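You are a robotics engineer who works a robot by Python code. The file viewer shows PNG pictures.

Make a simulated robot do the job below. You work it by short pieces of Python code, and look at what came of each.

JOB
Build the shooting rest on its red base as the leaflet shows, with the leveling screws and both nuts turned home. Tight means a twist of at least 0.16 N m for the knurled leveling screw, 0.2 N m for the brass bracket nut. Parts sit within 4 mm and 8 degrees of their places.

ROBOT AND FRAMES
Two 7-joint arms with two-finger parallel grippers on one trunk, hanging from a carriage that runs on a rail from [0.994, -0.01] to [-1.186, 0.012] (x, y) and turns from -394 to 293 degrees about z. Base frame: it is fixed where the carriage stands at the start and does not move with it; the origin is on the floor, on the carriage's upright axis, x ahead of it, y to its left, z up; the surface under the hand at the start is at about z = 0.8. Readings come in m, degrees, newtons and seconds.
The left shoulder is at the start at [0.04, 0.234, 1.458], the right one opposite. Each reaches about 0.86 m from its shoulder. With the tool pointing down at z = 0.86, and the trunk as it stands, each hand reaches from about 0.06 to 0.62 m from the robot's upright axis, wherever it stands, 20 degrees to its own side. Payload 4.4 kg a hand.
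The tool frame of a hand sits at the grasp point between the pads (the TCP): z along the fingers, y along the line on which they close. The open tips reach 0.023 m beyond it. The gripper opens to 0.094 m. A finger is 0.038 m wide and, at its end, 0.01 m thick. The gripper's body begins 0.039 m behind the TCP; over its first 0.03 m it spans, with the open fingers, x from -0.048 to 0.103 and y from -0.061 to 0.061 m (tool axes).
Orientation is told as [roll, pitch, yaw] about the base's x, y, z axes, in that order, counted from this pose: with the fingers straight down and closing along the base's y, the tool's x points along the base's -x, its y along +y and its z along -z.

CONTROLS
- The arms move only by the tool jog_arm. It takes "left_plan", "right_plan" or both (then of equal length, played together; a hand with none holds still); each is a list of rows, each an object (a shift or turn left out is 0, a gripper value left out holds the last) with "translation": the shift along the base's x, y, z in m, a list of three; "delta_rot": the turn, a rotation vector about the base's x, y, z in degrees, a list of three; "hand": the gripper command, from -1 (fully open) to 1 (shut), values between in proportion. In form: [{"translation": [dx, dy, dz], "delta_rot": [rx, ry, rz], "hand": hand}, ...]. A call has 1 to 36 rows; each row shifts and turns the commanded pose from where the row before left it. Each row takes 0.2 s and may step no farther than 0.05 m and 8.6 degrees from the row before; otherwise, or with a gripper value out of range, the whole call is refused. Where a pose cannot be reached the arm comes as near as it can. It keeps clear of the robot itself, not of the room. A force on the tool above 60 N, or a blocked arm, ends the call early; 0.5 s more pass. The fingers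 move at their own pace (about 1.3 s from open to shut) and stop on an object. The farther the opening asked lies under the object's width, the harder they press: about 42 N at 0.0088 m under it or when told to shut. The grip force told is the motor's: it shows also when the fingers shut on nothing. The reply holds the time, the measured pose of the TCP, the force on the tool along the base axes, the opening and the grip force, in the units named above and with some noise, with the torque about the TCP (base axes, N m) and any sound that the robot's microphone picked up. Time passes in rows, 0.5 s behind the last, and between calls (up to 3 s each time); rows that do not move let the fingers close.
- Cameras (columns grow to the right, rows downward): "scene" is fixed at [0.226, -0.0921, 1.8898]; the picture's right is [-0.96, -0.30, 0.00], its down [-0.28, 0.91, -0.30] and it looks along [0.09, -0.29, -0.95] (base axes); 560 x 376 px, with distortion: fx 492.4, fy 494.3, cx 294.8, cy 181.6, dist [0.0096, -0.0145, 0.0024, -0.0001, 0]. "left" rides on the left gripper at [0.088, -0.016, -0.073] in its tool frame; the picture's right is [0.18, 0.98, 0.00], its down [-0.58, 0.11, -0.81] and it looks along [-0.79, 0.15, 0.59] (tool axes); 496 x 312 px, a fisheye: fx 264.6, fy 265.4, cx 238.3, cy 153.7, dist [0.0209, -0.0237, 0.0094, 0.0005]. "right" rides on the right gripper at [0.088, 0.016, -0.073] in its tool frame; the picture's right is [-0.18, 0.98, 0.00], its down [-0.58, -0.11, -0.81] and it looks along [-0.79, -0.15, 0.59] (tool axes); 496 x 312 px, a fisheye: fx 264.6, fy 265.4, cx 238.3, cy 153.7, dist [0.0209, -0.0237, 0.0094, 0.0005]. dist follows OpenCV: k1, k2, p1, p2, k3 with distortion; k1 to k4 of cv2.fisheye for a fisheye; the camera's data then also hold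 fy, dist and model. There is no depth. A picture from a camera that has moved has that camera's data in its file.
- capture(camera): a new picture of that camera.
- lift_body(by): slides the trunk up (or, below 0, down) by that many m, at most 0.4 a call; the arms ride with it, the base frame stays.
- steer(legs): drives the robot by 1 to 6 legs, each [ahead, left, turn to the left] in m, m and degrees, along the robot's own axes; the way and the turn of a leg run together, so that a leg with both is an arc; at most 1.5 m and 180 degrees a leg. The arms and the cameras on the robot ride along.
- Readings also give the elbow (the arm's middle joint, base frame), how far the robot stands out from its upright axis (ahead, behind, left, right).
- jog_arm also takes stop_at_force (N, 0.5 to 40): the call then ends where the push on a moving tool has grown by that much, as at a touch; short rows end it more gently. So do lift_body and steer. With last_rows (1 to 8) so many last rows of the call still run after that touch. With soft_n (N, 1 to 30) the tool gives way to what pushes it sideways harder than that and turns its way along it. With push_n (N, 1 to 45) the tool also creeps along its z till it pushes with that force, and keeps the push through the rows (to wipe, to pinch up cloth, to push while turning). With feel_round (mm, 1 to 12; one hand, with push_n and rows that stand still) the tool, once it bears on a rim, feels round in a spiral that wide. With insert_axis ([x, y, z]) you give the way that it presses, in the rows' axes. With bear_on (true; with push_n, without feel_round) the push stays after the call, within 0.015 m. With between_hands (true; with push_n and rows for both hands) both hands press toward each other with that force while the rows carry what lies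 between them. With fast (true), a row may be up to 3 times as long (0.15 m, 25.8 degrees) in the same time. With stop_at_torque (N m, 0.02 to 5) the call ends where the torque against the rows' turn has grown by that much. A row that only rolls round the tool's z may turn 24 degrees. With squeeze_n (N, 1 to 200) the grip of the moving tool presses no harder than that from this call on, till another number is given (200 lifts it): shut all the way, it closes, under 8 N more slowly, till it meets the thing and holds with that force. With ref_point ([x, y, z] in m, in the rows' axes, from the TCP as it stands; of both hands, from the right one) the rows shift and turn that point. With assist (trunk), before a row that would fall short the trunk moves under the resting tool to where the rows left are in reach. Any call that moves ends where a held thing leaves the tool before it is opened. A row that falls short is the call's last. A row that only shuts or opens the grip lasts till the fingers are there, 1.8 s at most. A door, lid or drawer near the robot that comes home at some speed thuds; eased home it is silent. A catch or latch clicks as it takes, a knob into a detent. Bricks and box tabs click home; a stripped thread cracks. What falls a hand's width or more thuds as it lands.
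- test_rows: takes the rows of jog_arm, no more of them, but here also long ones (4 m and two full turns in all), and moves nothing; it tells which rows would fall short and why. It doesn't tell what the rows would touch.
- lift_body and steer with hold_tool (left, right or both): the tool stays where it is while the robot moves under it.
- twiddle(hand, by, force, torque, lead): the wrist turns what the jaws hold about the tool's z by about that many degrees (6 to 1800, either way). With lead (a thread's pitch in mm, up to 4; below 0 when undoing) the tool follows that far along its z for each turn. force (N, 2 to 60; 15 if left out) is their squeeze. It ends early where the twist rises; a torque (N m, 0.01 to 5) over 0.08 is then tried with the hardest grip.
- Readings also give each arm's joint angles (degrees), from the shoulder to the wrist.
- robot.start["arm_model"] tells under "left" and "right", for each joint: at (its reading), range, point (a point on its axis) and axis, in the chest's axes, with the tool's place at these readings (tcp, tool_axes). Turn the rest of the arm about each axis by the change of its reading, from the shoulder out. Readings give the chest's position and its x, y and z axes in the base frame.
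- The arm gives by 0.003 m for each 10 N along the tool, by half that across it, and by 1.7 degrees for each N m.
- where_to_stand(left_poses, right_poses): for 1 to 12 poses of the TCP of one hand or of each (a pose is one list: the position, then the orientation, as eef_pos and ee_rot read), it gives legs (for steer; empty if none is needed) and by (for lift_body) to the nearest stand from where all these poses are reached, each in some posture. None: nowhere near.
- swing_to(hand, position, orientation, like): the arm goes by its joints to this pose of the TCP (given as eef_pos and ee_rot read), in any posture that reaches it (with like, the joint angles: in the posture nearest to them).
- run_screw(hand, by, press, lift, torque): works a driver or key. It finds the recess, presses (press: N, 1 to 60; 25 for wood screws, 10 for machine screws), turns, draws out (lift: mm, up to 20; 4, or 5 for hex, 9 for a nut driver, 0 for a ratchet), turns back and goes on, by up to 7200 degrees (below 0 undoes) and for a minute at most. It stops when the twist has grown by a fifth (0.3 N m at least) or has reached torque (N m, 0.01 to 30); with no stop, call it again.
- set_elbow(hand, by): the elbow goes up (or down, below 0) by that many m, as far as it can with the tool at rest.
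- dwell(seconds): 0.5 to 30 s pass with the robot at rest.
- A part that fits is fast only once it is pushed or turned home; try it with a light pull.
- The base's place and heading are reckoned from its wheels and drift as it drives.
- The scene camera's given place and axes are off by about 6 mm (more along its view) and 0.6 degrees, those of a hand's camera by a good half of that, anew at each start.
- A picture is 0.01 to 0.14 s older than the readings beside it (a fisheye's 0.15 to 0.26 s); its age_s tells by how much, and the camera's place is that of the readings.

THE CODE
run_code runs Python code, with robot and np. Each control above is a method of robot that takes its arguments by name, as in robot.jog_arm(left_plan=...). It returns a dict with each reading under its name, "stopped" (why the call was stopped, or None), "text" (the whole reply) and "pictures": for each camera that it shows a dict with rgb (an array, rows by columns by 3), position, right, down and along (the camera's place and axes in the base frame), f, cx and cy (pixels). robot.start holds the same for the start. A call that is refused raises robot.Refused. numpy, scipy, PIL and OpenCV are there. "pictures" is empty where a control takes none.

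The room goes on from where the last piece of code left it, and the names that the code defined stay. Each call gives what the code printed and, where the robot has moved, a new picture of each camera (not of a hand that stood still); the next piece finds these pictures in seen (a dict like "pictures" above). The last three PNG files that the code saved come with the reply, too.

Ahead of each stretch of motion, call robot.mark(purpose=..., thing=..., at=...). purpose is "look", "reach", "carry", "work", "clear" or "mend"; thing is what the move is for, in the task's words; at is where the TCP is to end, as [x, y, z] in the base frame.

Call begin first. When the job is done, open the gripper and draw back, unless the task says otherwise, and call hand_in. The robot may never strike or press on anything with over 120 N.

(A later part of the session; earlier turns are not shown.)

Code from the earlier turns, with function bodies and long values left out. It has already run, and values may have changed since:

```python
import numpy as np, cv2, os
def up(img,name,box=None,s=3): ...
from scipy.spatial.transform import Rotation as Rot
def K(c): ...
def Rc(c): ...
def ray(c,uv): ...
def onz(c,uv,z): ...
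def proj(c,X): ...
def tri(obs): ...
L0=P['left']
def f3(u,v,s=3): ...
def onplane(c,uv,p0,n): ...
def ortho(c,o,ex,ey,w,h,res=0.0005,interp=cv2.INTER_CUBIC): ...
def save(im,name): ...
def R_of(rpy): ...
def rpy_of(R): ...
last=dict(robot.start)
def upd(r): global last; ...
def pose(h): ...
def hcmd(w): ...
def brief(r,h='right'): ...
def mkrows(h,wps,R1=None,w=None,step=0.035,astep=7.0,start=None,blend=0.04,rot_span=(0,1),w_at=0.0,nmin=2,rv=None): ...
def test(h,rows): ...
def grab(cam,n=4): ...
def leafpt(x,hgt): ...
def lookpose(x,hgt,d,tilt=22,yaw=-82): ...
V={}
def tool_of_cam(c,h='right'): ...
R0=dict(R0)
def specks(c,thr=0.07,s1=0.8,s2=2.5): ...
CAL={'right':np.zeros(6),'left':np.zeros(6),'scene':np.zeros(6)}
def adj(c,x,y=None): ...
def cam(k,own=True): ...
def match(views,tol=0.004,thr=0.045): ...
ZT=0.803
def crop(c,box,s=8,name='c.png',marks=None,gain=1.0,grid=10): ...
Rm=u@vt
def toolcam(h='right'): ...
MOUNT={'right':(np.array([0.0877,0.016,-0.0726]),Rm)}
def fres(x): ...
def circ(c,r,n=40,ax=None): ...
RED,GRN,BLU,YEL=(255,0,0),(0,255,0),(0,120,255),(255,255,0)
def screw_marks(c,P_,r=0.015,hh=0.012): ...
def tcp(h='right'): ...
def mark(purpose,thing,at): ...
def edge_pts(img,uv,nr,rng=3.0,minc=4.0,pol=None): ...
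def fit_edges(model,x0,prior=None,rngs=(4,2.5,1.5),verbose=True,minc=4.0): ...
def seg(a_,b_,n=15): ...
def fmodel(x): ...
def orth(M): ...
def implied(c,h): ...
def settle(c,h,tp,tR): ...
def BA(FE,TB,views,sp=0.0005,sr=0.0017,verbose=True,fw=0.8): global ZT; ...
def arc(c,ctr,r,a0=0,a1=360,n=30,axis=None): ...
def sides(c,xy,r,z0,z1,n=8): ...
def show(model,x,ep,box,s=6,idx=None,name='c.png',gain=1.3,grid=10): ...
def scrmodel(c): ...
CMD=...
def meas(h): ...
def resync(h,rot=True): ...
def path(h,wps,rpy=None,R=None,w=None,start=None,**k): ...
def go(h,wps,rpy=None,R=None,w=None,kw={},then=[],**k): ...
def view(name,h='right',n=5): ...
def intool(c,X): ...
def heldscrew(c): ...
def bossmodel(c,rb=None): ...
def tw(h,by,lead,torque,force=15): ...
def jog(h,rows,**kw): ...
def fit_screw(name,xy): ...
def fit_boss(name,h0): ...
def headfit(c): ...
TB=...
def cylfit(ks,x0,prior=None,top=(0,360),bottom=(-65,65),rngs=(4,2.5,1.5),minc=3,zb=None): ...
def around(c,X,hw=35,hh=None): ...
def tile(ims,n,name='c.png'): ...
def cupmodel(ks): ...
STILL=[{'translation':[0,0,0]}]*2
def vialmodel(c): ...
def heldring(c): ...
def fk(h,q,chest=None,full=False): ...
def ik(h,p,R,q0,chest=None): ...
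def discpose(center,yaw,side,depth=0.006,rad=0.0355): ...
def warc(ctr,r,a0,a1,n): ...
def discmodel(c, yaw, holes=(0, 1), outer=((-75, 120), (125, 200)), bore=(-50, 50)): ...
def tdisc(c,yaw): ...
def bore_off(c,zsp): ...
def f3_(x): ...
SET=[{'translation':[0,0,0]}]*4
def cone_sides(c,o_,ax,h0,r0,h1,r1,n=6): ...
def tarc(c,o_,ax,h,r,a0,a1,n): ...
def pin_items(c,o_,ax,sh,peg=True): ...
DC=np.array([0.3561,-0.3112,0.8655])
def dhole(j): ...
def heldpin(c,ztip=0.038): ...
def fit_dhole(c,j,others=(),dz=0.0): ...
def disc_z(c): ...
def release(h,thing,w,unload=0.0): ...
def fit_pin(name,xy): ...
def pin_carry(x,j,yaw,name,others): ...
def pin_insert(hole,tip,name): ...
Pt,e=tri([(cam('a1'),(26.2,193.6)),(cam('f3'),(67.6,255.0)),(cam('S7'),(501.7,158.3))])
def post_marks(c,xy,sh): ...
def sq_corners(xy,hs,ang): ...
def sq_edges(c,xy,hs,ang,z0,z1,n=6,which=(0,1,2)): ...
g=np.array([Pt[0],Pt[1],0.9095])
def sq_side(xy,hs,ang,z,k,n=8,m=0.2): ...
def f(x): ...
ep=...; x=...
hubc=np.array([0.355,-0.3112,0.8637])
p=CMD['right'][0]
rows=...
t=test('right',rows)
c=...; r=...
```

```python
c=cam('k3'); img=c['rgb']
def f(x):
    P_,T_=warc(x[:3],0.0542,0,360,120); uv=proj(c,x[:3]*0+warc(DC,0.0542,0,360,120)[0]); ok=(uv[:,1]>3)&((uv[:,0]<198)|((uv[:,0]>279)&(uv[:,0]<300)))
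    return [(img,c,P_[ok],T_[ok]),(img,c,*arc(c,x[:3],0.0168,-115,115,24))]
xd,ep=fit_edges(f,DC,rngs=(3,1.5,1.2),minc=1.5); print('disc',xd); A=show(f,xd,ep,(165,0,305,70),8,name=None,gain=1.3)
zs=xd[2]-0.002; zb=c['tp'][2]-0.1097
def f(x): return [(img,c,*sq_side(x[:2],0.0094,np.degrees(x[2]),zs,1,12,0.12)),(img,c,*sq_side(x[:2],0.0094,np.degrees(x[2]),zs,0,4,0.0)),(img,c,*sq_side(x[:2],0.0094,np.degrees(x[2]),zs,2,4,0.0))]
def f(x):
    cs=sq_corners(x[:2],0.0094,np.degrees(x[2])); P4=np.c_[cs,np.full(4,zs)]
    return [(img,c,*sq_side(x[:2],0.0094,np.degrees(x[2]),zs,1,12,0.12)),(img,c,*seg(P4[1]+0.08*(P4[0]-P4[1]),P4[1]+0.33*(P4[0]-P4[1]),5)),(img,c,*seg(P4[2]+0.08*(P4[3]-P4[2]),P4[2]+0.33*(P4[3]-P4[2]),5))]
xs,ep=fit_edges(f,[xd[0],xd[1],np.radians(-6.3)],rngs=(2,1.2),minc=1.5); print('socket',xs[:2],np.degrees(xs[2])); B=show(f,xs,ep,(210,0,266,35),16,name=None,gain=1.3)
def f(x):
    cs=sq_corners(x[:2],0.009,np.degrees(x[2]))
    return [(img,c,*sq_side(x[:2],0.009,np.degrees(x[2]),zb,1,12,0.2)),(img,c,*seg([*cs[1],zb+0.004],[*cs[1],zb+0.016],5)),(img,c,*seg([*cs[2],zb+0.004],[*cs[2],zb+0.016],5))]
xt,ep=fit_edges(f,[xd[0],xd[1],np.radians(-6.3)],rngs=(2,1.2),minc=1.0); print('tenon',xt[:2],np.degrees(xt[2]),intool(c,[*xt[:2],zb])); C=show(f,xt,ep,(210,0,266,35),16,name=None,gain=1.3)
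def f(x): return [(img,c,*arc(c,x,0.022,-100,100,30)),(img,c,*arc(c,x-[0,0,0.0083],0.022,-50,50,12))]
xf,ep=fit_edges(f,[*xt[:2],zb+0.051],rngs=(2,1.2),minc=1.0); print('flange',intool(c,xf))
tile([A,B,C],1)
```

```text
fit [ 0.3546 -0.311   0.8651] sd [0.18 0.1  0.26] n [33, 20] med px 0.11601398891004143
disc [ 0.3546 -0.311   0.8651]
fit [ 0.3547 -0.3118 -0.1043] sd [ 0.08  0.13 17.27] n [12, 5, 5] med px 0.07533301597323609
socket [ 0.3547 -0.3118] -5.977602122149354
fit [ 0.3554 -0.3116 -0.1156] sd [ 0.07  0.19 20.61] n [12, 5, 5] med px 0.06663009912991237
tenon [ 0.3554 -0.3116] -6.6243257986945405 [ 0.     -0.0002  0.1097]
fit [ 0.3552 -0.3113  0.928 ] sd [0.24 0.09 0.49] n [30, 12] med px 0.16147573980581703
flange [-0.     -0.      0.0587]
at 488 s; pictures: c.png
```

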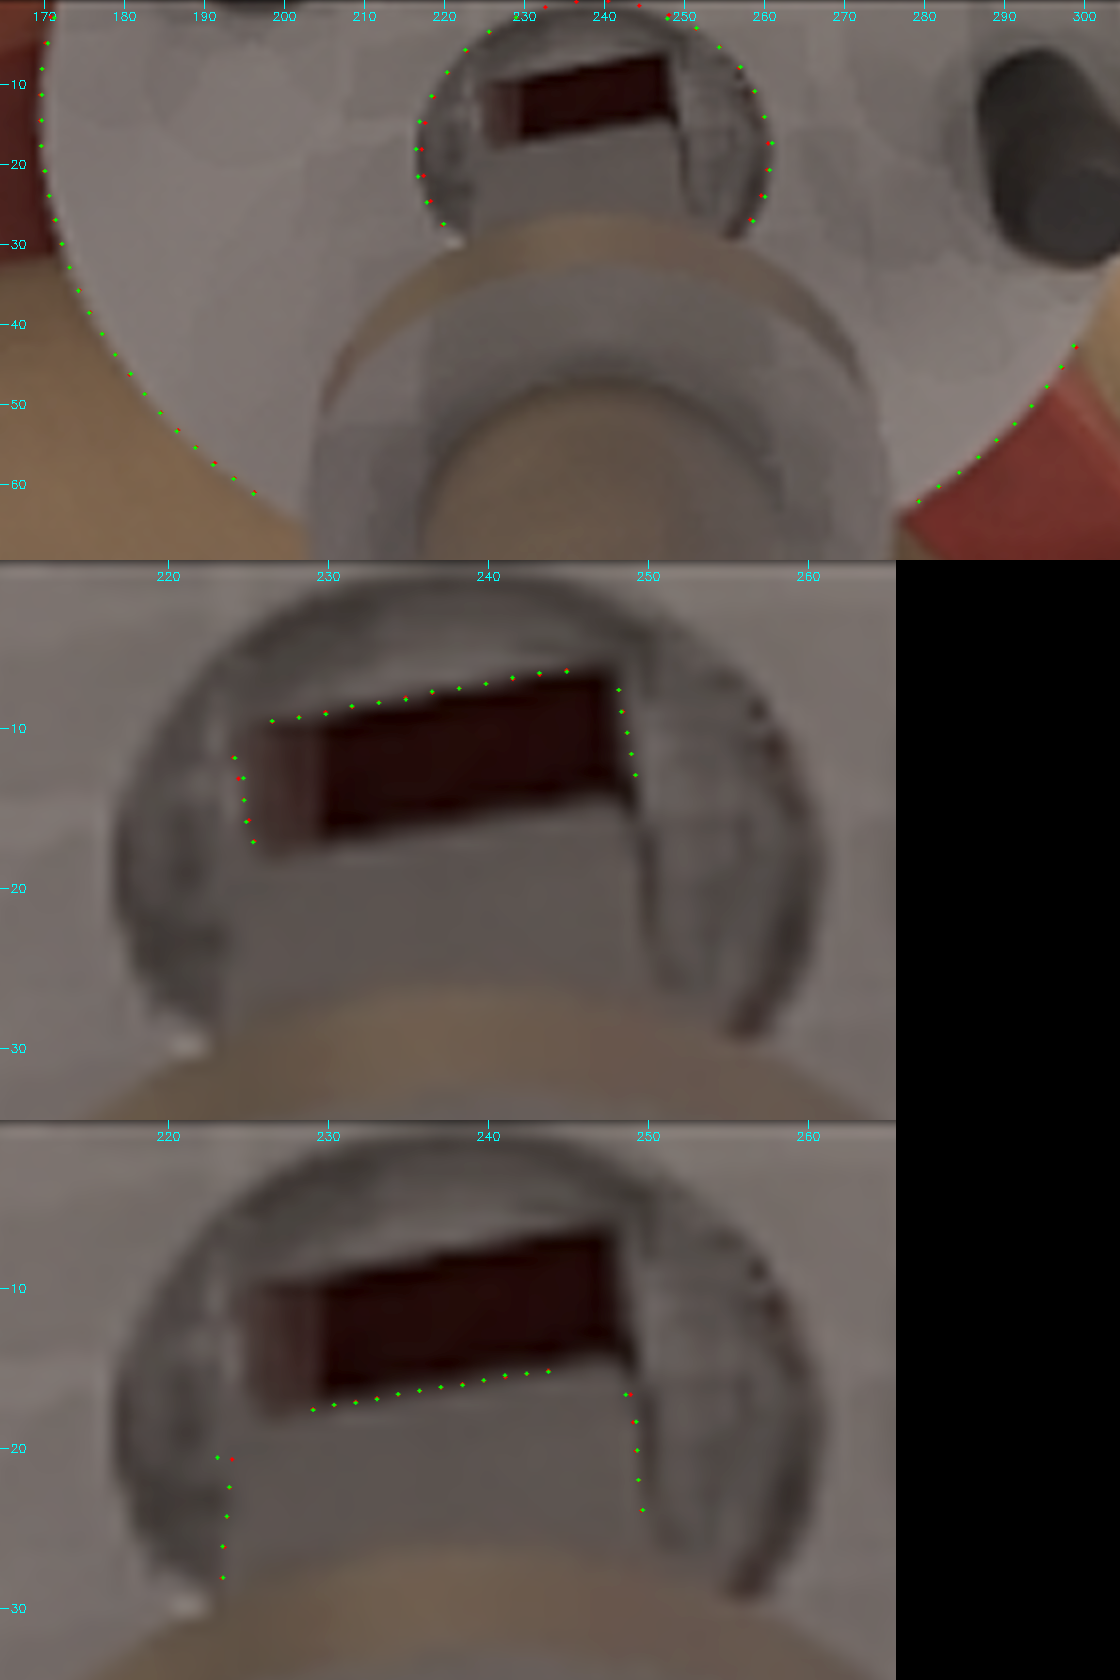

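```python
z0=CMD['right'][0][2]
rows=[{'translation':[-0.0007,0.0002,-0.003],'delta_rot':[0,0,0.3]}]+[{'translation':[0,0,-0.004]}]*14
r=jog('right',rows,stop_at_force=7); print('went',z0-CMD['right'][0][2])
c=view('k4'); crop(c,(170,0,310,120),7,'c.png',gain=1.3)
```

```text
t 492.2 stop: stopped in row 15 (right hand): the force on the tool changed by as much as was asked; the commanded pose now lies on the row's line, as far along as the tool got | right pos [0.3556, -0.3117, 0.9338] rot [0.1, 0.2, -6.4] F [-0.1, -0.4, -3.1] M [-0.01, -0.05, 0.02] w 0.0119 g 41.7 q [-6.6, 17.4, -3.8, 102.3, 16.8, -94.2, 13.6]
   >> right joints allow a turn about the tool's z of: [100.0, -230.0]
   meas [ 0.3552 -0.3125  0.9332] [ 0.08  0.18 -6.41] meas-cmd mm [ 0.9 -1.5  0. ] chest z 1.4612
went 0.05352423295857045
at 492 s; pictures: scene, right, c.png
```

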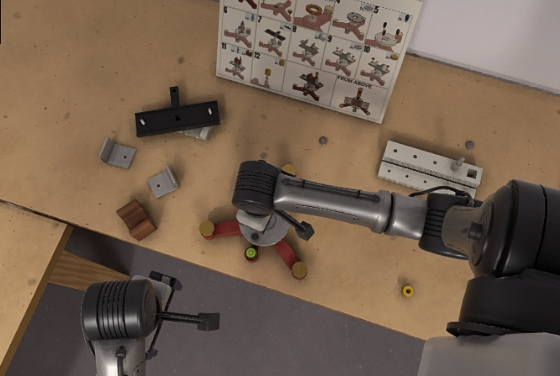

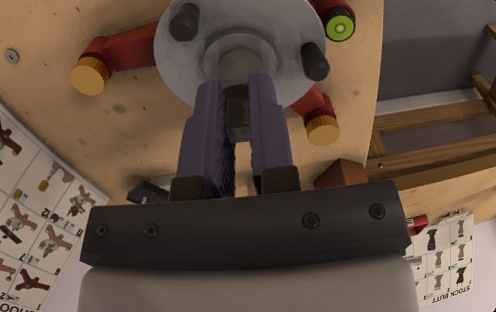

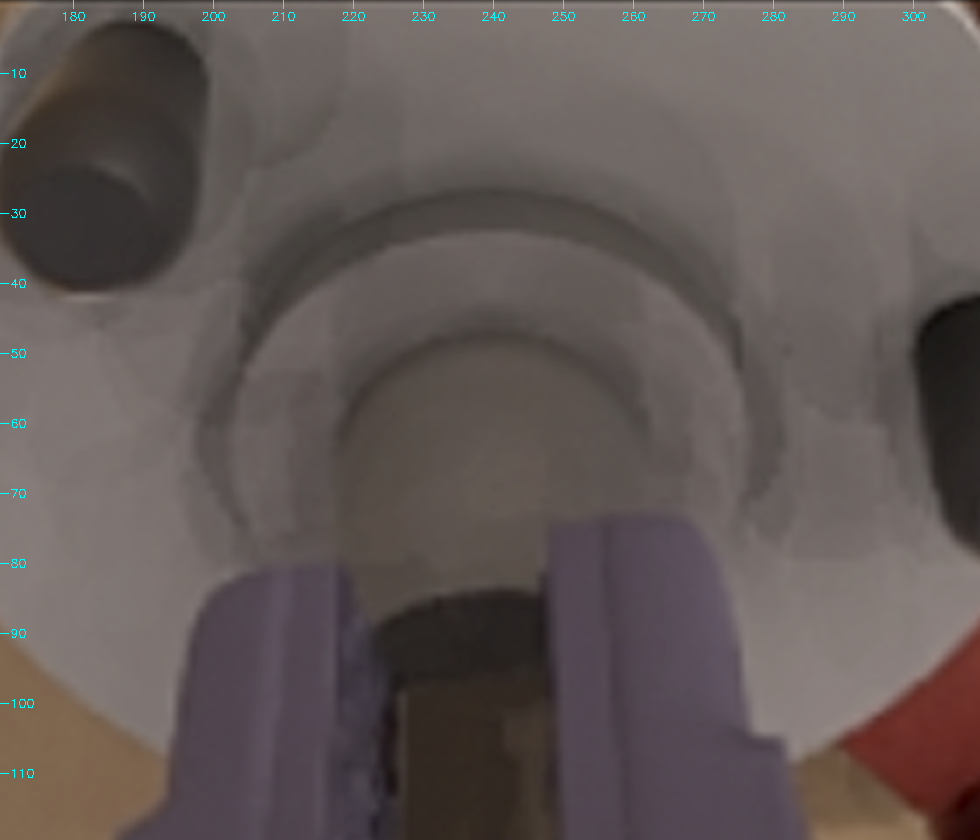

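```python
pl=np.array([0.625,-0.485,0.825]); ims=[]
for k,hw,s in (('S7',55,8),('R0',55,8),('a1',55,8),('c2',55,8),('h2',55,8),('d4',55,8)):
    c=cam(k); ims.append(crop(c,around(c,pl,hw,38),s,None,gain=1.6))
tile(ims,2)
```

```text
at 492 s; pictures: c.png
```

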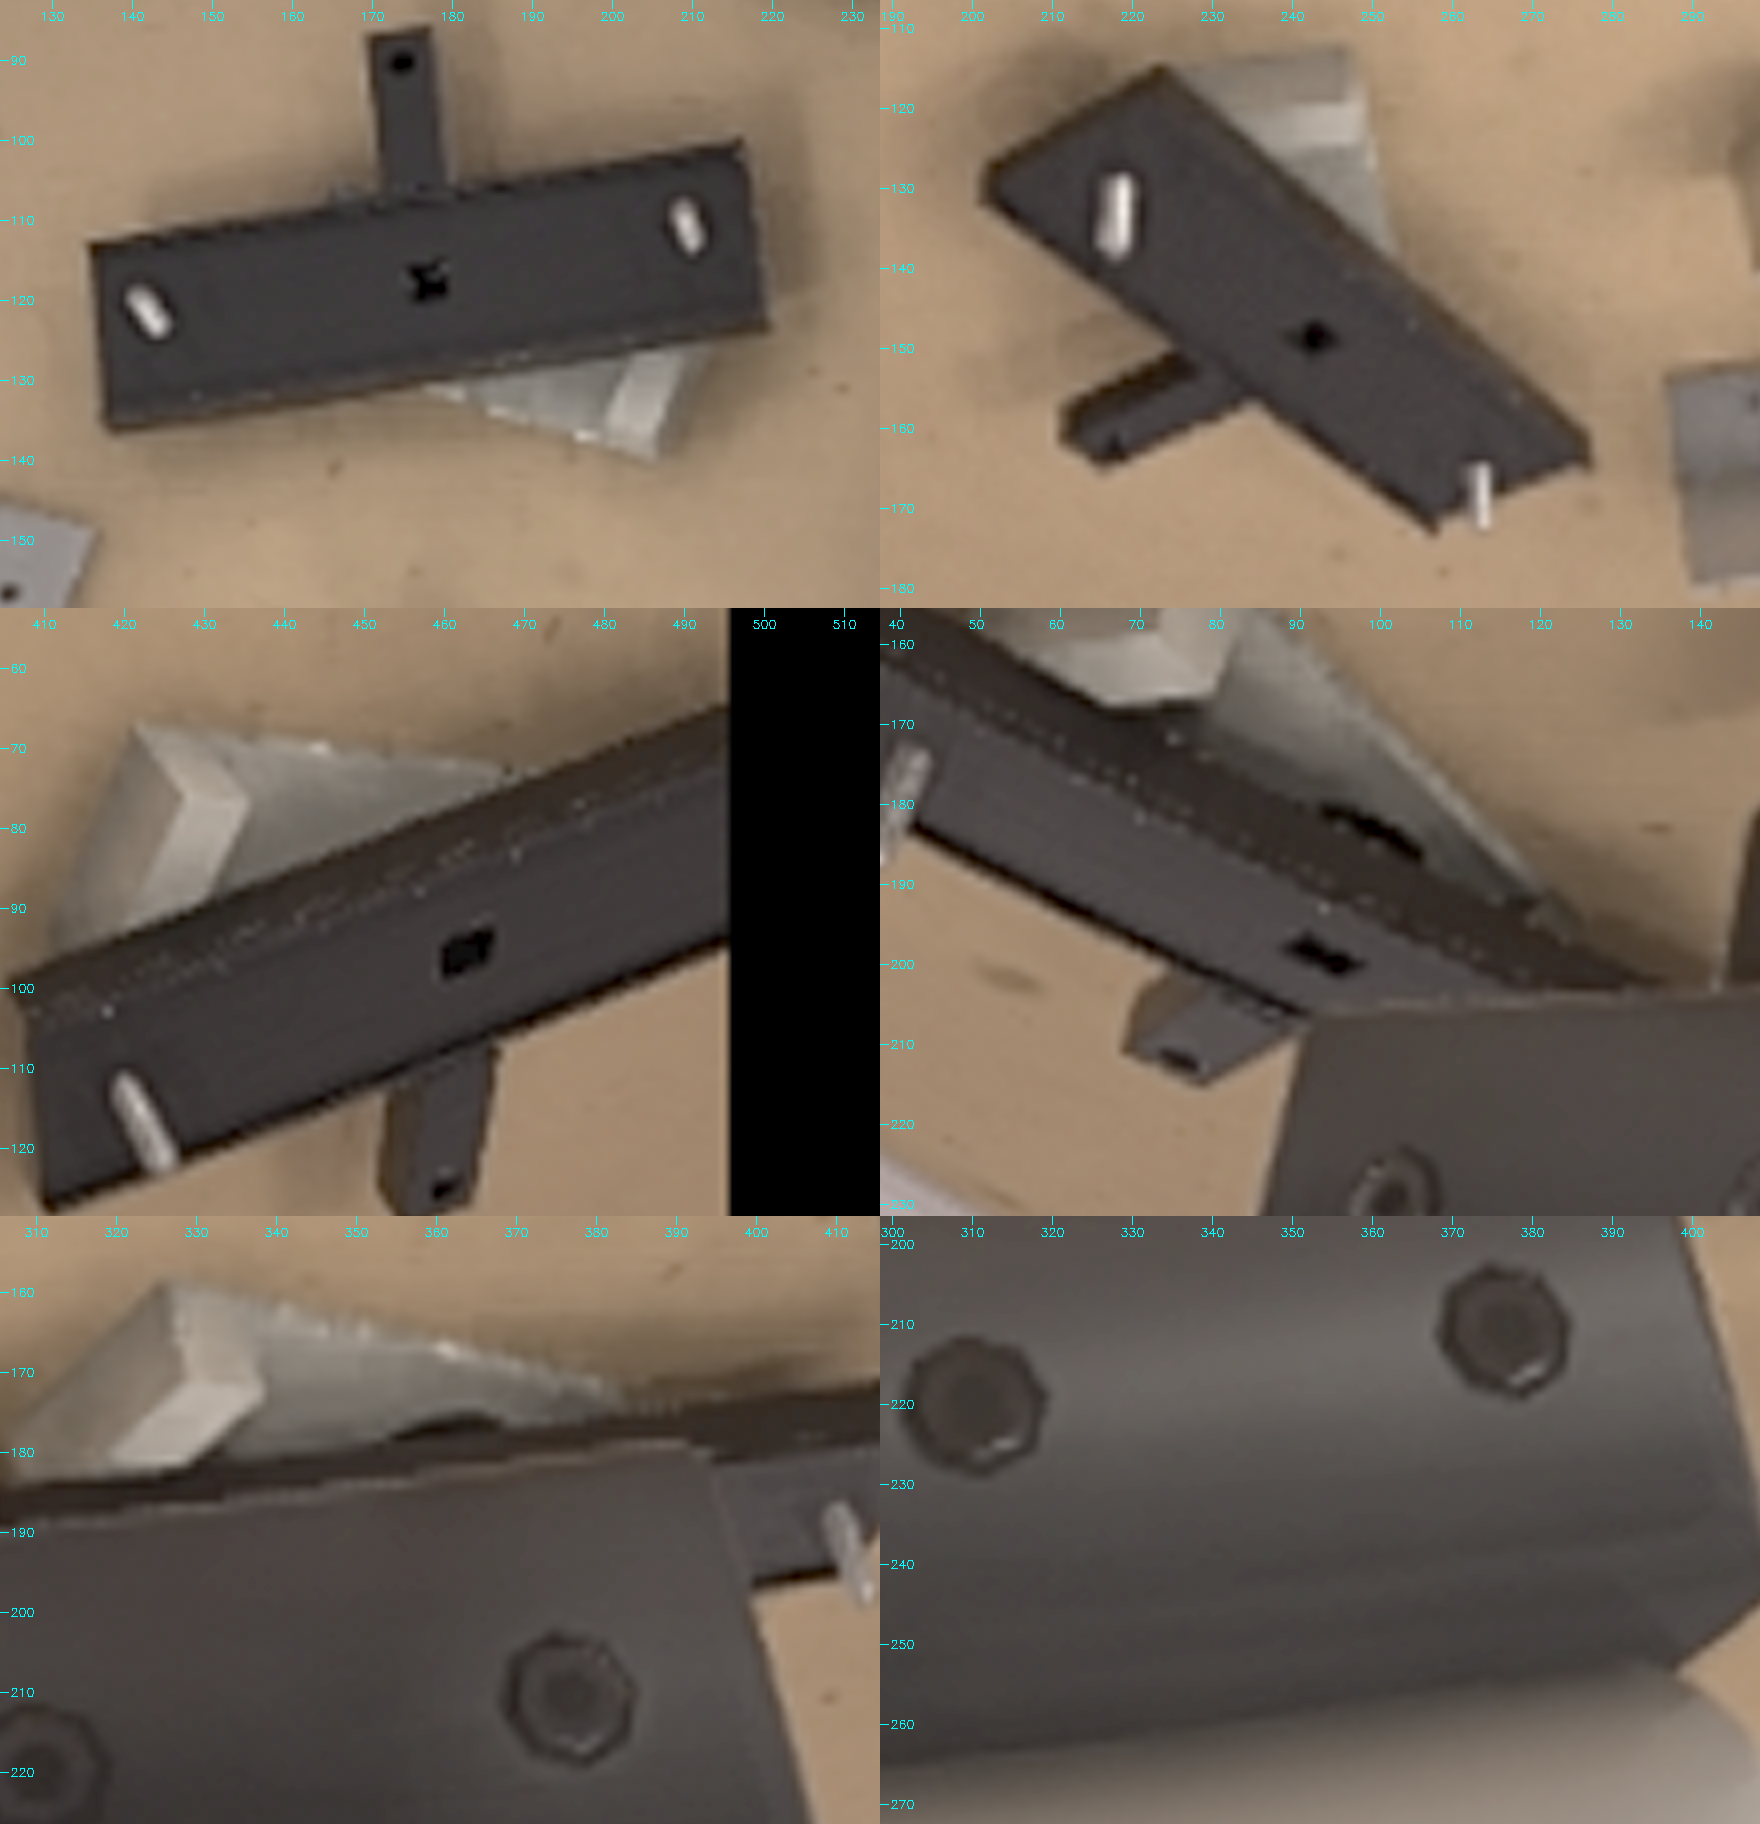

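```python
PF={'hole':{'S7':(177,117.6),'R0':(242.5,148.6),'a1':(462.8,95.7),'c2':(92.5,198.8)},
'tongue':{'S7':(173.6,90.2),'R0':(217.7,162.5),'a1':(460.7,125),'c2':(74.7,212)},
'studN_top':{'S7':(208.6,108.5),'R0':(217.3,137),'a1':(425.5,121)},
'studN_base':{'S7':(209.8,112.8),'R0':(218.3,129.8),'a1':(420,112)},
'studF_top':{'S7':(140.7,119.3),'R0':(263.6,171.5),'h2':(413.5,197)},
'c_Fm':{'S7':(134.6,113),'R0':(258,173.3)},'c_Fp':{'S7':(136.5,136.5),'R0':(277.5,165)},'c_Nm':{'S7':(216,100),'R0':(201,131.3),'a1':(411,128)},
'crad_top':{'S7':(205,136.7),'R0':(248.7,119.3),'a1':(427.7,76),'h2':(329.3,171.3)},'crad_bot':{'S7':(205.5,140),'R0':(247,112),'a1':(421.3,66.5),'h2':(326,158.3)}}
PP={}
for n,o_ in PF.items():
    X,e=tri([(cam(k),uv) for k,uv in o_.items()]); PP[n]=X; print(n,X,[list(v) for v in e])
d=PP['studF_top']-PP['studN_top']; print('stud dist',np.linalg.norm(d),np.degrees(np.arctan2(d[1],d[0]))); d=PP['tongue']-PP['hole']; print('tongue',d,np.linalg.norm(d[:2]),np.degrees(np.arctan2(d[1],d[0])))
save(ortho(cam('S7'),[0.8,-0.62,0.825],[-1,0,0],[0,1,0],0.3,0.46,0.0004),'c.png')
```

```text
hole [ 0.632  -0.4901  0.8291] [[np.float64(0.0), np.float64(-0.0)], [np.float64(0.0), np.float64(0.1)], [np.float64(-0.2), np.float64(-0.1)], [np.float64(0.2), np.float64(0.2)]]
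tongue [ 0.6645 -0.5519  0.8341] [[np.float64(-0.1), np.float64(0.0)], [np.float64(0.1), np.float64(-0.3)], [np.float64(-0.5), np.float64(0.3)], [np.float64(0.5), np.float64(0.6)]]
studN_top [ 0.5651 -0.5273  0.8456] [[np.float64(-0.2), np.float64(-0.1)], [np.float64(0.2), np.float64(-0.1)], [np.float64(-0.4), np.float64(0.3)]]
studN_base [ 0.5633 -0.5255  0.8291] [[np.float64(0.1), np.float64(-0.3)], [np.float64(0.3), np.float64(-0.1)], [np.float64(0.1), np.float64(-0.1)]]
studF_top [ 0.7035 -0.4536  0.8464] [[np.float64(-0.3), np.float64(0.3)], [np.float64(0.0), np.float64(0.1)], [np.float64(-0.6), np.float64(0.2)]]
c_Fm [ 0.7288 -0.4691  0.8338] [[np.float64(-0.0), np.float64(0.1)], [np.float64(-0.1), np.float64(0.1)]]
c_Fp [ 0.703  -0.4186  0.8318] [[np.float64(0.0), np.float64(-0.9)], [np.float64(0.7), np.float64(-0.5)]]
c_Nm [ 0.561  -0.5601  0.8299] [[np.float64(-0.1), np.float64(-0.1)], [np.float64(0.2), np.float64(0.2)], [np.float64(-0.4), np.float64(-0.1)]]
crad_top [ 0.5551 -0.4662  0.8199] [[np.float64(-0.1), np.float64(0.6)], [np.float64(-0.6), np.float64(0.1)], [np.float64(0.4), np.float64(0.0)], [np.float64(-0.2), np.float64(0.2)]]
crad_bot [ 0.5577 -0.4682  0.7973] [[np.float64(0.3), np.float64(0.0)], [np.float64(-0.1), np.float64(0.1)], [np.float64(0.3), np.float64(0.3)], [np.float64(0.3), np.float64(-0.5)]]
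stud dist 0.1568731224027222 28.043167877479913
tongue [ 0.0325 -0.0618  0.005 ] 0.06978696230831923 -62.28510445002238
at 492 s; pictures: c.png
```

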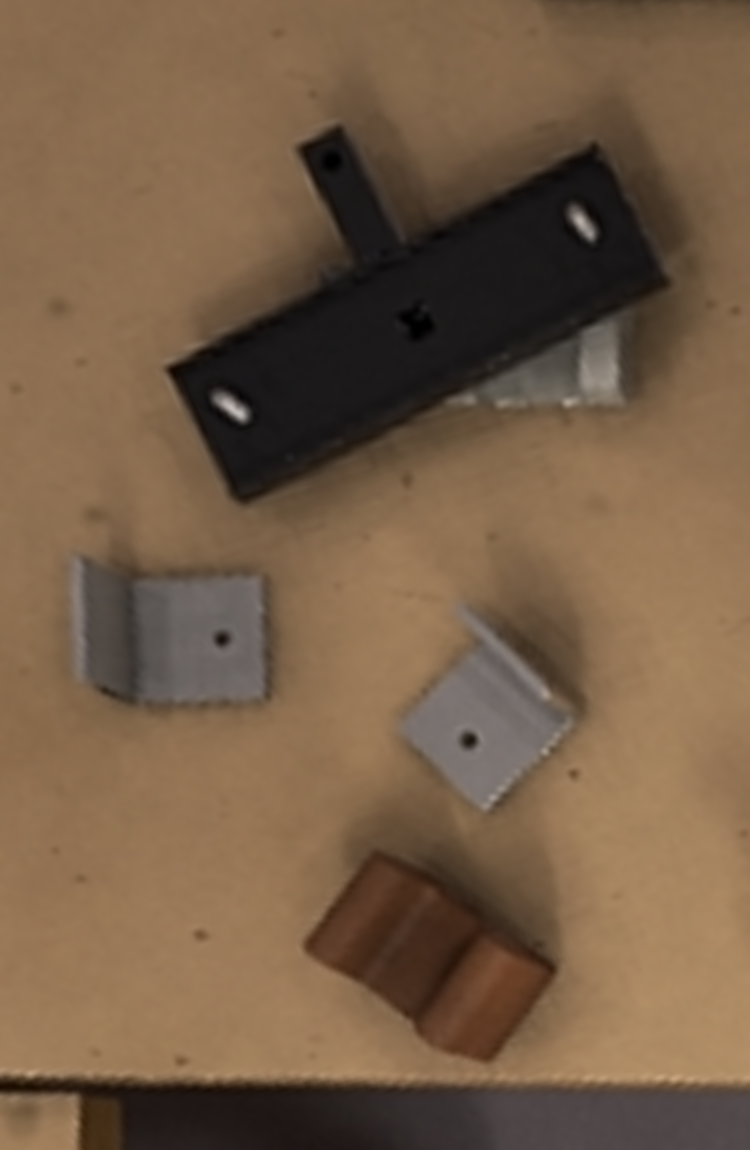

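```python
ax_=np.array([np.cos(np.radians(-6.2)),np.sin(np.radians(-6.2)),0]); HC=np.array([0.3555,-0.312,0])
LP=[('plate',[0.604,-0.505,0.845],-152),('plate on',HC-0.032*ax_+[0,0,0.95],-186),('plate hi',HC-0.032*ax_+[0,0,1.0],-186),('br1',[0.74,-0.37,0.85],-90),('br2',[0.60,-0.345,0.85],-50),('brB',HC+0.04*ax_+[0,0,1.0],-96),('brC',HC-0.04*ax_+[0,0,1.0],-96),('bag',[0.63,-0.235,0.85],-120),('bag on',HC+[0,0,1.04],-186)]
RP=[('w1',[0.30,-0.55,0.823],-70),('w2',[-0.035,-0.64,0.823],-90),('studB',HC+0.078*ax_+[0,0,0.96],-96),('studC',HC-0.078*ax_+[0,0,0.96],-96),('studC hi',HC-0.078*ax_+[0,0,1.03],-96),('nut',[0.04,-0.463,0.825],-90),('spin',[-0.01,-0.56,0.885],-90),('spin on',[0.348,-0.38,1.06],-96),('sleeve',[0.024,-0.265,0.83],-90)]
def stand(x,hd,dz):
    ch=(np.array([x,0,1.46+dz]),Rot.from_euler('z',hd,degrees=True).as_matrix()); print('stand',x,hd,dz)
    for h,L,q0 in (('left',LP,[20,30,-30,90,25,-80,0]),('right',RP,[10,30,-20,90,25,-80,0])):
        for n,p,yaw in L:
            q,e=ik(h,np.array(p),R_of([0,0,yaw]),q0,ch); print('  %-9s'%n,q.round(0),round(e,1))
stand(0.28,-70,-0.08); stand(0.30,-78,-0.10)
r=robot.where_to_stand(left_poses=[[*map(float,p),0,0,float(y)] for n,p,y in LP],right_poses=[[*map(float,p),0,0,float(y)] for n,p,y in RP]); print(r['text'])
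```

```text
stand 0.28 -70 -0.08
  plate     [ 42.   8. -50.  46.  37. -75. -54.] 0.0
  plate on  [ 49.   9. -94. 104.  48. -90. -19.] 0.0
  plate hi  [ 58.   8. -97. 110.  56. -91. -13.] 0.0
  br1       [ 25.  30. -38.  74.  39. -81.   2.] 0.0
  br2       [ 16.  23. -40.  90.  28. -88.  56.] 0.0
  brB       [ 53.  19. -89. 114.  53. -93.  68.] 0.0
  brC       [ 54.   8. -94. 109.  54. -94.  76.] 0.0
  bag       [ 10.  42. -49. 105.  35. -80.  -3.] 0.0
  bag on    [ 64.  13. -96. 116.  62. -91. -12.] 0.0
  w1        [ 26.  11. -33.  64.  23. -82.  24.] 0.0
  w2        [ 24.  32. -11.  49.  35. -74.   7.] 0.0
  studB     [ 41.  13. -80. 103.  43. -97. 109.] 0.0
  studC     [ 30.  35. -74. 126.  38. -98. 106.] 0.0
  studC hi  [ 48.  36. -85. 134.  51. -98. 119.] 0.0
  nut       [ -5.  35. -14.  94.  33. -80.  34.] 0.0
  spin      [  8.  44. -17.  85.  45. -82.  28.] 0.0
  spin on   [ 59.  29. -83. 119.  62. -95. 113.] 0.0
  sleeve    [-38.  27.  -3. 118.  19. -77.  35.] 0.0
stand 0.3 -78 -0.1
  plate     [ 38.  20. -51.  64.  41. -80. -43.] 0.0
  plate on  [ 52.  12. -95. 110.  50. -91.  -9.] 0.0
  plate hi  [ 60.  12. -97. 115.  58. -91.  -3.] 0.0
  br1       [ 17.  40. -35.  87.  43. -81.  12.] 0.0
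  br2       [ 13.  31. -40. 100.  32. -89.  67.] 0.0
  brB       [ 56.  23. -90. 120.  56. -94.  77.] 0.0
  brC       [ 58.  11. -94. 114.  57. -94.  85.] 0.0
  bag       [  3.  48. -45. 114.  35. -80.   6.] 0.0
  bag on    [ 67.  16. -96. 121.  64. -91.  -3.] 0.0
  w1        [ 31.   7. -40.  61.  25. -83.  22.] 0.0
  w2        [ 34.  26. -16.  41.  32. -75.   2.] 0.0
  studB     [ 47.   9. -85. 103.  48. -96. 108.] 0.0
  studC     [ 39.  32. -81. 126.  43. -97. 105.] 0.0
  studC hi  [ 55.  33. -89. 133.  56. -97. 116.] 0.0
  nut       [  4.  36. -23.  92.  35. -83.  32.] 0.0
  spin      [ 20.  41. -26.  81.  45. -85.  25.] 0.0
  spin on   [ 64.  24. -86. 117.  66. -94. 109.] 0.0
  sleeve    [-30.  37. -13. 119.  24. -79.  39.] 0.0
legs: None
by: None
at 492 s; pictures: scene
```

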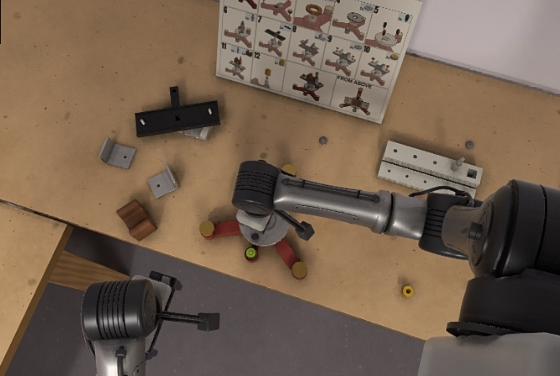

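```python
for kw in (dict(left_poses=[[*map(float,p),0,0,float(y)] for n,p,y in LP]),dict(right_poses=[[*map(float,p),0,0,float(y)] for n,p,y in RP])):
    r=robot.where_to_stand(**kw); print(list(kw),r['text'])
print(last['right_elbow'],last['left_elbow'],last['stands out'])
```

```text
['left_poses'] legs: [[0.1598, -0.0016, 0.0], [0.0, 0.0, -90.0]]
by: -0.2
['right_poses'] legs: []
by: -0.1
[0.0316, -0.3454, 1.1005] [0.3074, 0.2247, 1.1975] [0.493, 0.094, 0.304, 0.409]
at 492 s; pictures: scene
```

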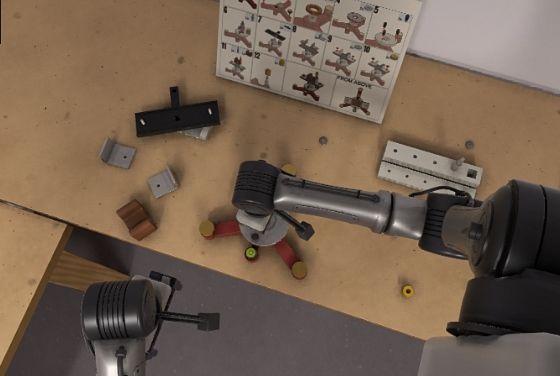

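```python
release('right','centre post',0.036)
p=CMD['right'][0]
r=go('right',p+[0,0,0.105],step=0.035)
mark('reach','black top plate',[0.604,-0.505,0.845])
r=upd(robot.steer(legs=[[0.29,0,0],[0,0,-74]])); print(r['text'])
```

```text
t 493.2 stop: None | right pos [0.3556, -0.3116, 0.9338] rot [0.1, 0.2, -6.4] F [-0.5, -1.1, -0.9] M [-0.01, 0.0, 0.01] w 0.0356 g 0.0 q [-6.6, 17.4, -3.8, 102.3, 16.8, -94.2, 13.6]
   >> right joints allow a turn about the tool's z of: [100.0, -230.0]
   meas [ 0.3552 -0.3124  0.9332] [ 0.09  0.17 -6.42] meas-cmd mm [ 0.9 -1.4  0. ] chest z 1.4612
t 494.8 stop: None | right pos [0.3547, -0.3113, 1.0367] rot [0.1, 0.2, -6.4] F [0.2, 0.3, -0.5] M [-0.01, 0.01, 0.02] w 0.0356 g 0.1 q [-4.3, 19.3, -1.0, 117.8, 20.7, -111.7, 16.9]
   >> right joints allow a turn about the tool's z of: [190.0, -230.0]
   meas [ 0.3552 -0.3122  1.0358] [ 0.08  0.17 -6.36] meas-cmd mm [ 0.9 -1.2 -2.4] chest z 1.4612
time_s: 500.0
left_eef_pos: [0.3421, -0.4485, 1.0786]
left_ee_rot: [0.0, 0.0, -73.9]
left_contact_force: [1.1, 0.9, -1.0]
left_moment: [0.05, -0.01, -0.02]
left_gripper_width: 0.094
left_finger_force: 0.0
left_joint angles: [43.6, 2.7, -66.8, 87.0, 41.4, -101.7, 69.0]
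left_elbow: [0.5891, -0.2379, 1.1984]
right_eef_pos: [0.0876, -0.4299, 1.0354]
right_ee_rot: [0.0, 0.2, -80.3]
right_contact_force: [0.5, 0.3, -1.2]
right_moment: [-0.01, 0.02, 0.0]
right_gripper_width: 0.0356
right_finger_force: 0.2
right_joint angles: [-4.3, 19.3, -1.0, 117.7, 20.7, -111.6, 16.9]
right_elbow: [-0.046, -0.1414, 1.1062]
trunk travel left (down, up): [-0.678, 0.092]
robot x, y, heading: [0.2912, -0.0029, -74.1]
stands out: [0.493, 0.094, 0.304, 0.425]
chest position: [0.2884, -0.003, 1.4601]
chest axes: [[0.2776, -0.9607, 0.0], [0.9607, 0.2776, 0.0001], [-0.0001, 0.0, 1.0]]
at 500 s; pictures: scene, right, left
```

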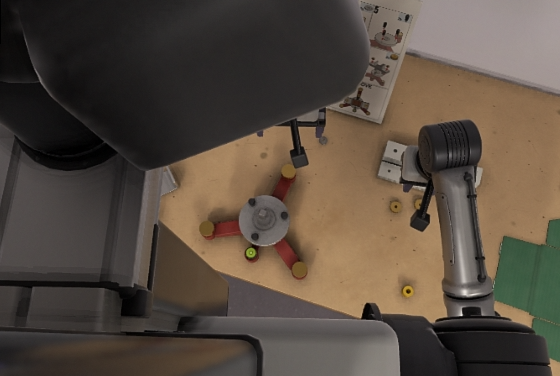

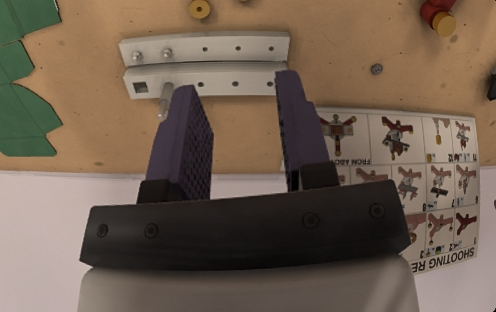

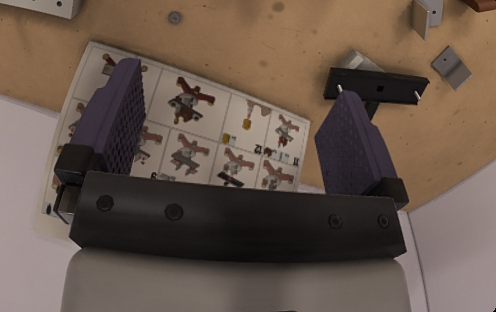

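```python
Lm=[]
def lmount_sample():
    c=robot.capture(camera='left')['pictures']['left']; Lm.append(Rc(c).T@pose('left')[1])
Lm.append(Rc(L0).T@R_of(robot.start['left_ee_rot'])); lmount_sample()
r=upd(robot.lift_body(by=-0.08)); brief(r,'left'); brief(r,'right'); lmount_sample()
print(orth(np.mean(Lm,0)))
Rml=Rm*np.array([[-1,1,-1],[1,-1,1],[1,-1,1]]); print(Rml, np.linalg.det(Rml))
MOUNT['left']=(np.array([0.0877,-0.016,-0.0727]),Rml)
for h in ('left','right'): resync(h); print(h,CMD[h][0],rpy_of(CMD[h][1]))
r=upd(robot.dwell(seconds=0.5))
view('m0','left'); view('m0r','right'); view('S8','scene')
c0l=dict(L0); c0l['position']=MOUNT['left'][0]; c0l['right'],c0l['down'],c0l['along']=Rml
tcl=c0l
print(proj(c0l,np.array([[.0189,-.0481,.023],[-.0189,-.0481,.023],[.0189,.0481,.023],[-.0189,.0481,.023]])))
A=crop(V['m0'],(100,45,170,135),10,None,gain=1.4);B=crop(V['m0'],(300,75,370,165),10,None,gain=1.4); tile([A,B],2)
```

```text
t 501.6 stop: None | left pos [0.3408, -0.4494, 0.9992] rot [0.0, 0.0, -73.9] F [0.7, 0.0, 0.0] M [0.04, -0.01, 0.0] w 0.094 g 0.1 q [43.6, 2.7, -66.8, 86.8, 41.3, -101.6, 68.9]
t 501.6 stop: None | right pos [0.0861, -0.4309, 0.9565] rot [0.0, 0.2, -80.3] F [0.5, 0.2, -0.1] M [-0.02, -0.01, 0.03] w 0.0356 g 0.1 q [-4.3, 19.3, -1.1, 117.6, 20.7, -111.5, 16.9]
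[[ 0.1837  0.983   0.0008]
 [-0.5813  0.1092 -0.8064]
 [-0.7927  0.1476  0.5914]]
[[ 0.1845  0.9828 -0.001 ]
 [-0.5813  0.1083 -0.8064]
 [-0.7925  0.1494  0.5913]] 0.9999999999999998
left [ 0.3403 -0.4498  0.9986] [ -0.0622  -0.0377 -73.8882]
right [ 0.0865 -0.431   0.9561] [  0.0209   0.1285 -80.2997]
[[137.4699  60.9691]
 [143.2946 119.0068]
 [341.1205  91.5818]
 [312.2994 139.5069]]
at 502 s; pictures: scene, right, left, c.png
```

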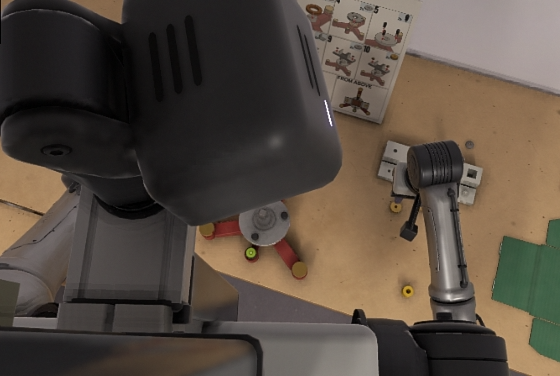

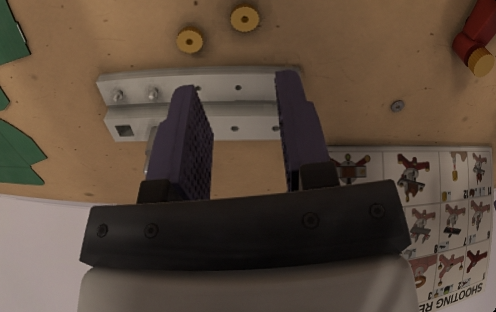

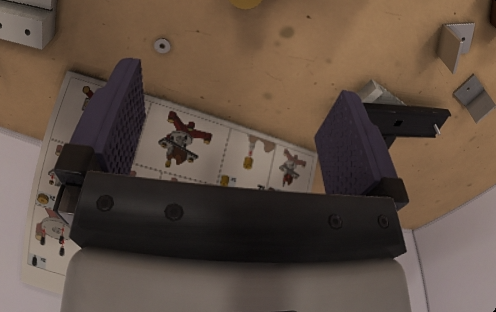

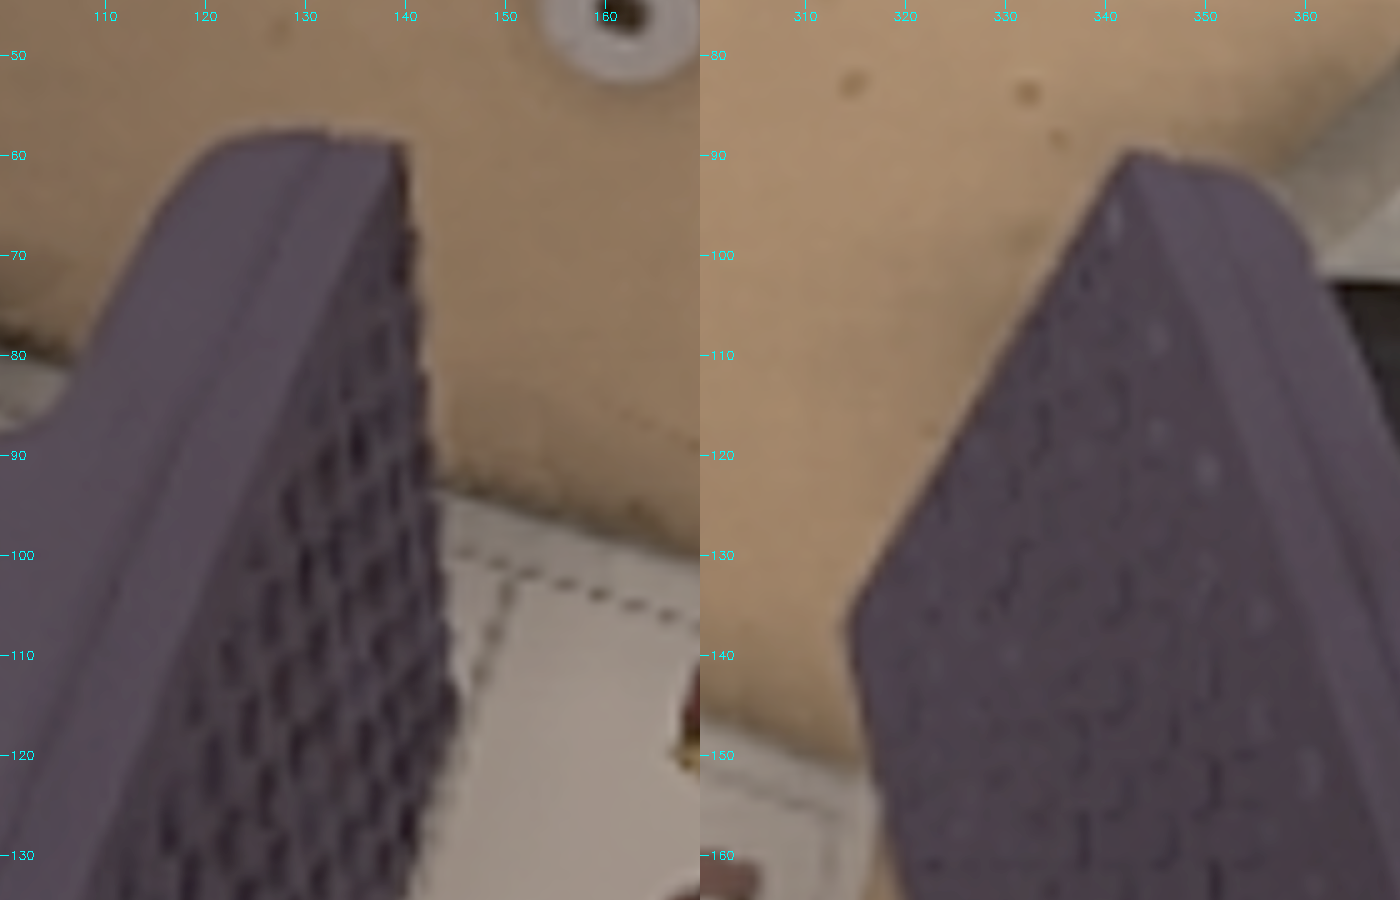

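```python
def toolcam(h='right'):
    c=dict(R0); c['position']=MOUNT[h][0]; c['right'],c['down'],c['along']=MOUNT[h][1]; return adj(c,CAL[h])
LFV=[('m0',0.0963)]
def lfmodel(x):
    c=adj(c0l,x[:6]); a_=0.0189; zt=0.023; out=[]
    for k,w in LFV:
        for sg in (-1,1):
            y=sg*w/2
            out.append((V[k]['rgb'],c,*seg([a_-.002,y,zt],[-a_+.002,y,zt])))
            out.append((V[k]['rgb'],c,*seg([a_,y,zt-.002],[a_,y,-0.005])))
            out.append((V[k]['rgb'],c,*seg([-a_,y,zt-.002],[-a_,y,0.0])))
    return out
xl,epl=fit_edges(lfmodel,np.zeros(6),prior=lambda x:np.r_[x[3:6]/0.004],rngs=(4,2.5,1.5,1.5))
CAL['left']=xl.copy(); print(toolcam('left')['position'],np.degrees(xl[3:]))
# speck map from the earlier stand
MAP=[]
for t in TB:
    MAP.append(np.mean([onz(cam(k),np.array(u),ZT)[:2] for k,u in t.items()],0))
for k in ['S1','h1','j1','f1','k1','e1']:
    s=specks(V[k],0.06)
    for X in onz(cam(k),s[:,:2],ZT if k=='S1' else 0.8003)[:,:2]:
        if -0.2<X[0]<0.85 and -0.82<X[1]<-0.19 and np.min(np.linalg.norm(np.array(MAP)-X,axis=1))>0.005: MAP.append(X)
MAP=np.array(MAP); print(len(MAP))
for k in ('m0','m0r'):
    s=specks(V[k],0.05); X=onz(cam(k),s[:,:2],0.8003)[:,:2]
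    for xx,ss in zip(X,s):
        d=MAP-xx; j=np.argmin(np.linalg.norm(d,axis=1))
        if np.linalg.norm(d[j])<0.007: print(k,xx,(d[j]*1e3).round(1),ss.round(1))
```

```text
fit [-0.0007  0.0017 -0.0009  0.0002 -0.0016 -0.0002] sd [0.26 0.37 0.08 3.02 1.85 1.14] n [15, 15, 15, 15, 15, 15] med px 0.09945818800970853
[ 0.0873 -0.0166 -0.0746] [ 0.0091 -0.0907 -0.0103]
108
m0 [ 0.575  -0.3169] [3.8 1.6] [454.3  13.    0.2]
m0 [ 0.4213 -0.4431] [3.3 0.1] [307.8  16.5   0.4]
m0 [ 0.5154 -0.3792] [3.3 0.7] [398.9  18.7   0.1]
m0 [ 0.2126 -0.5464] [ 2.4 -0.9] [103.3  23.8   0.1]
m0 [ 0.4131 -0.4665] [-3.6 -3. ] [290.2  28.9   0.1]
m0 [ 0.3216 -0.5163] [ 2.6 -0.5] [197.3  30.9   0.2]
m0 [ 0.415 -0.476] [2.2 6.6] [287.1  35.8   0.1]
m0 [ 0.2668 -0.5504] [ 2.7 -0.5] [144.3  39.2   0.1]
m0 [ 0.4103 -0.4904] [ 3.3 -0.5] [277.   43.3   0.1]
m0 [ 0.4795 -0.4784] [ 3.5 -0.1] [328.4  60.7   0.1]
m0 [ 0.6085 -0.4143] [4.5 1.1] [419.3  72.3   0.1]
m0 [ 0.4866 -0.5162] [ 3.9 -0.1] [314.8  83.    0.1]
m0 [ 0.5088 -0.5049] [ 4.1 -0.4] [332.3  83.9   0.1]
m0 [ 0.5181 -0.5089] [-5.2  3.6] [335.3  88.5   0.1]
m0 [ 0.6419 -0.4366] [5.4 0.9] [419.6  91.6   0.1]
m0 [ 0.4403 -0.5659] [2.4 2.8] [266.1  94.9   0.1]
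m0 [ 0.1331 -0.7024] [ 3.4 -0.5] [49.5 96.9  0.1]
m0 [ 0.3631 -0.6089] [ 3.9 -0.6] [201.6  97.1   0.2]
m0 [ 0.3994 -0.599 ] [ 3.9 -0.4] [228.5 100.8   0.1]
m0 [ 0.4811 -0.5723] [ 3.6 -0.3] [288.  108.    0.1]
m0 [ 0.7694 -0.4228] [6.1 0.7] [455.8 116.5   0.1]
m0r [ 0.0485 -0.4272] [-1.  -1.6] [195.3   2.7   0.4]
m0r [-0.0845 -0.407 ] [-2.1  1.7] [61.8  6.1  0.1]
m0r [-0.0415 -0.4331] [-2.4  1.7] [105.2  20.2   0.1]
m0r [ 0.1223 -0.4524] [-0.4 -1.5] [277.2  26.    0.2]
m0r [-0.0846 -0.433 ] [-2.2  1.5] [70.  27.8  0.1]
m0r [ 0.2943 -0.4385] [-0.4 -1.4] [431.3  33.7   0.2]
m0r [-0.1243 -0.4464] [-1.8  2.1] [46.8 45.1  0.1]
m0r [ 0.2855 -0.4634] [-0.3 -1.4] [417.7  50.8   0.1]
m0r [-0.0506 -0.4725] [-2.4  2.1] [108.5  54.    0.1]
m0r [-0.0287 -0.491 ] [-0.7  0.2] [131.4  65.8   0.2]
m0r [-0.072  -0.4967] [-1.9 -3.8] [98.9 73.9  0.1]
m0r [ 0.4139 -0.4896] [-0.3 -1.3] [476.   80.9   0.1]
m0r [ 0.3247 -0.5152] [-0.4 -1.5] [425.1  88.    0.2]
m0r [ 0.2155 -0.5457] [-0.5 -1.6] [345.5 100.5   0.1]
m0r [ 0.2696 -0.5496] [-0.1 -1.3] [382.  104.6   0.1]
m0r [ 0.4465 -0.5659] [-0.2 -1. ] [464.4 118.9   0.1]
m0r [ 0.4034 -0.5974] [-0.1 -1.9] [437.9 130.9   0.1]
m0r [ 0.3665 -0.6085] [ 0.5 -1. ] [418.4 134.9   0.1]
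m0r [-0.1802 -0.6342] [-2.1  1.2] [ 75.  149.1   0.1]
m0r [-0.0958 -0.6361] [-1.9  1.7] [119.9 148.9   0.1]
m0r [-0.1267 -0.651 ] [-1.4  2.3] [106.3 154.9   0.1]
m0r [-0.1344 -0.6854] [-1.6  1.8] [110.3 166.9   0.1]
m0r [-0.0903 -0.6913] [-1.5 -3.3] [134.5 168.8   0.1]
at 502 s; pictures: none, as the robot has not moved
```

```python
pa=np.radians(27.9); pax=np.array([np.cos(pa),np.sin(pa),0]); PC=np.array([0.632-0.003,-0.490,0.8295])
g=PC-0.033*pax; g[2]=0.845
rows=path('left',[g+[-0.01,0,0.085],g+[0,0,0.04]],rpy=[0,0,-152.1],w=0.08,blend=0.04,step=0.04,rot_span=(0,0.9))+SET
t=test('left',rows)
if 'every row' in t['text']:
    r=jog('left',rows); c=view('m1','left')
    crop(c,(90,0,400,210),5,'c.png',[(proj(c,np.array(list(PP.values()))-[0.003,0,0]),GRN)],gain=1.7,grid=20)
```

```text
19 rows: every row is in reach
t 505.9 stop: None | left pos [0.6003, -0.5058, 0.8841] rot [-0.1, -0.1, -152.2] F [0.6, 0.1, 0.8] M [-0.01, 0.02, -0.02] w 0.0798 g 0.1 q [51.0, 21.8, -76.3, 62.8, 58.5, -72.2, -36.6]
   >> left joints allow a turn about the tool's z of: [140.0, -250.0]
   meas [ 0.6003 -0.505   0.8838] [  -0.13   -0.09 -152.21] meas-cmd mm [ 0.5  0.5 -1.2] chest z 1.3815
at 506 s; pictures: scene, left, c.png
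```

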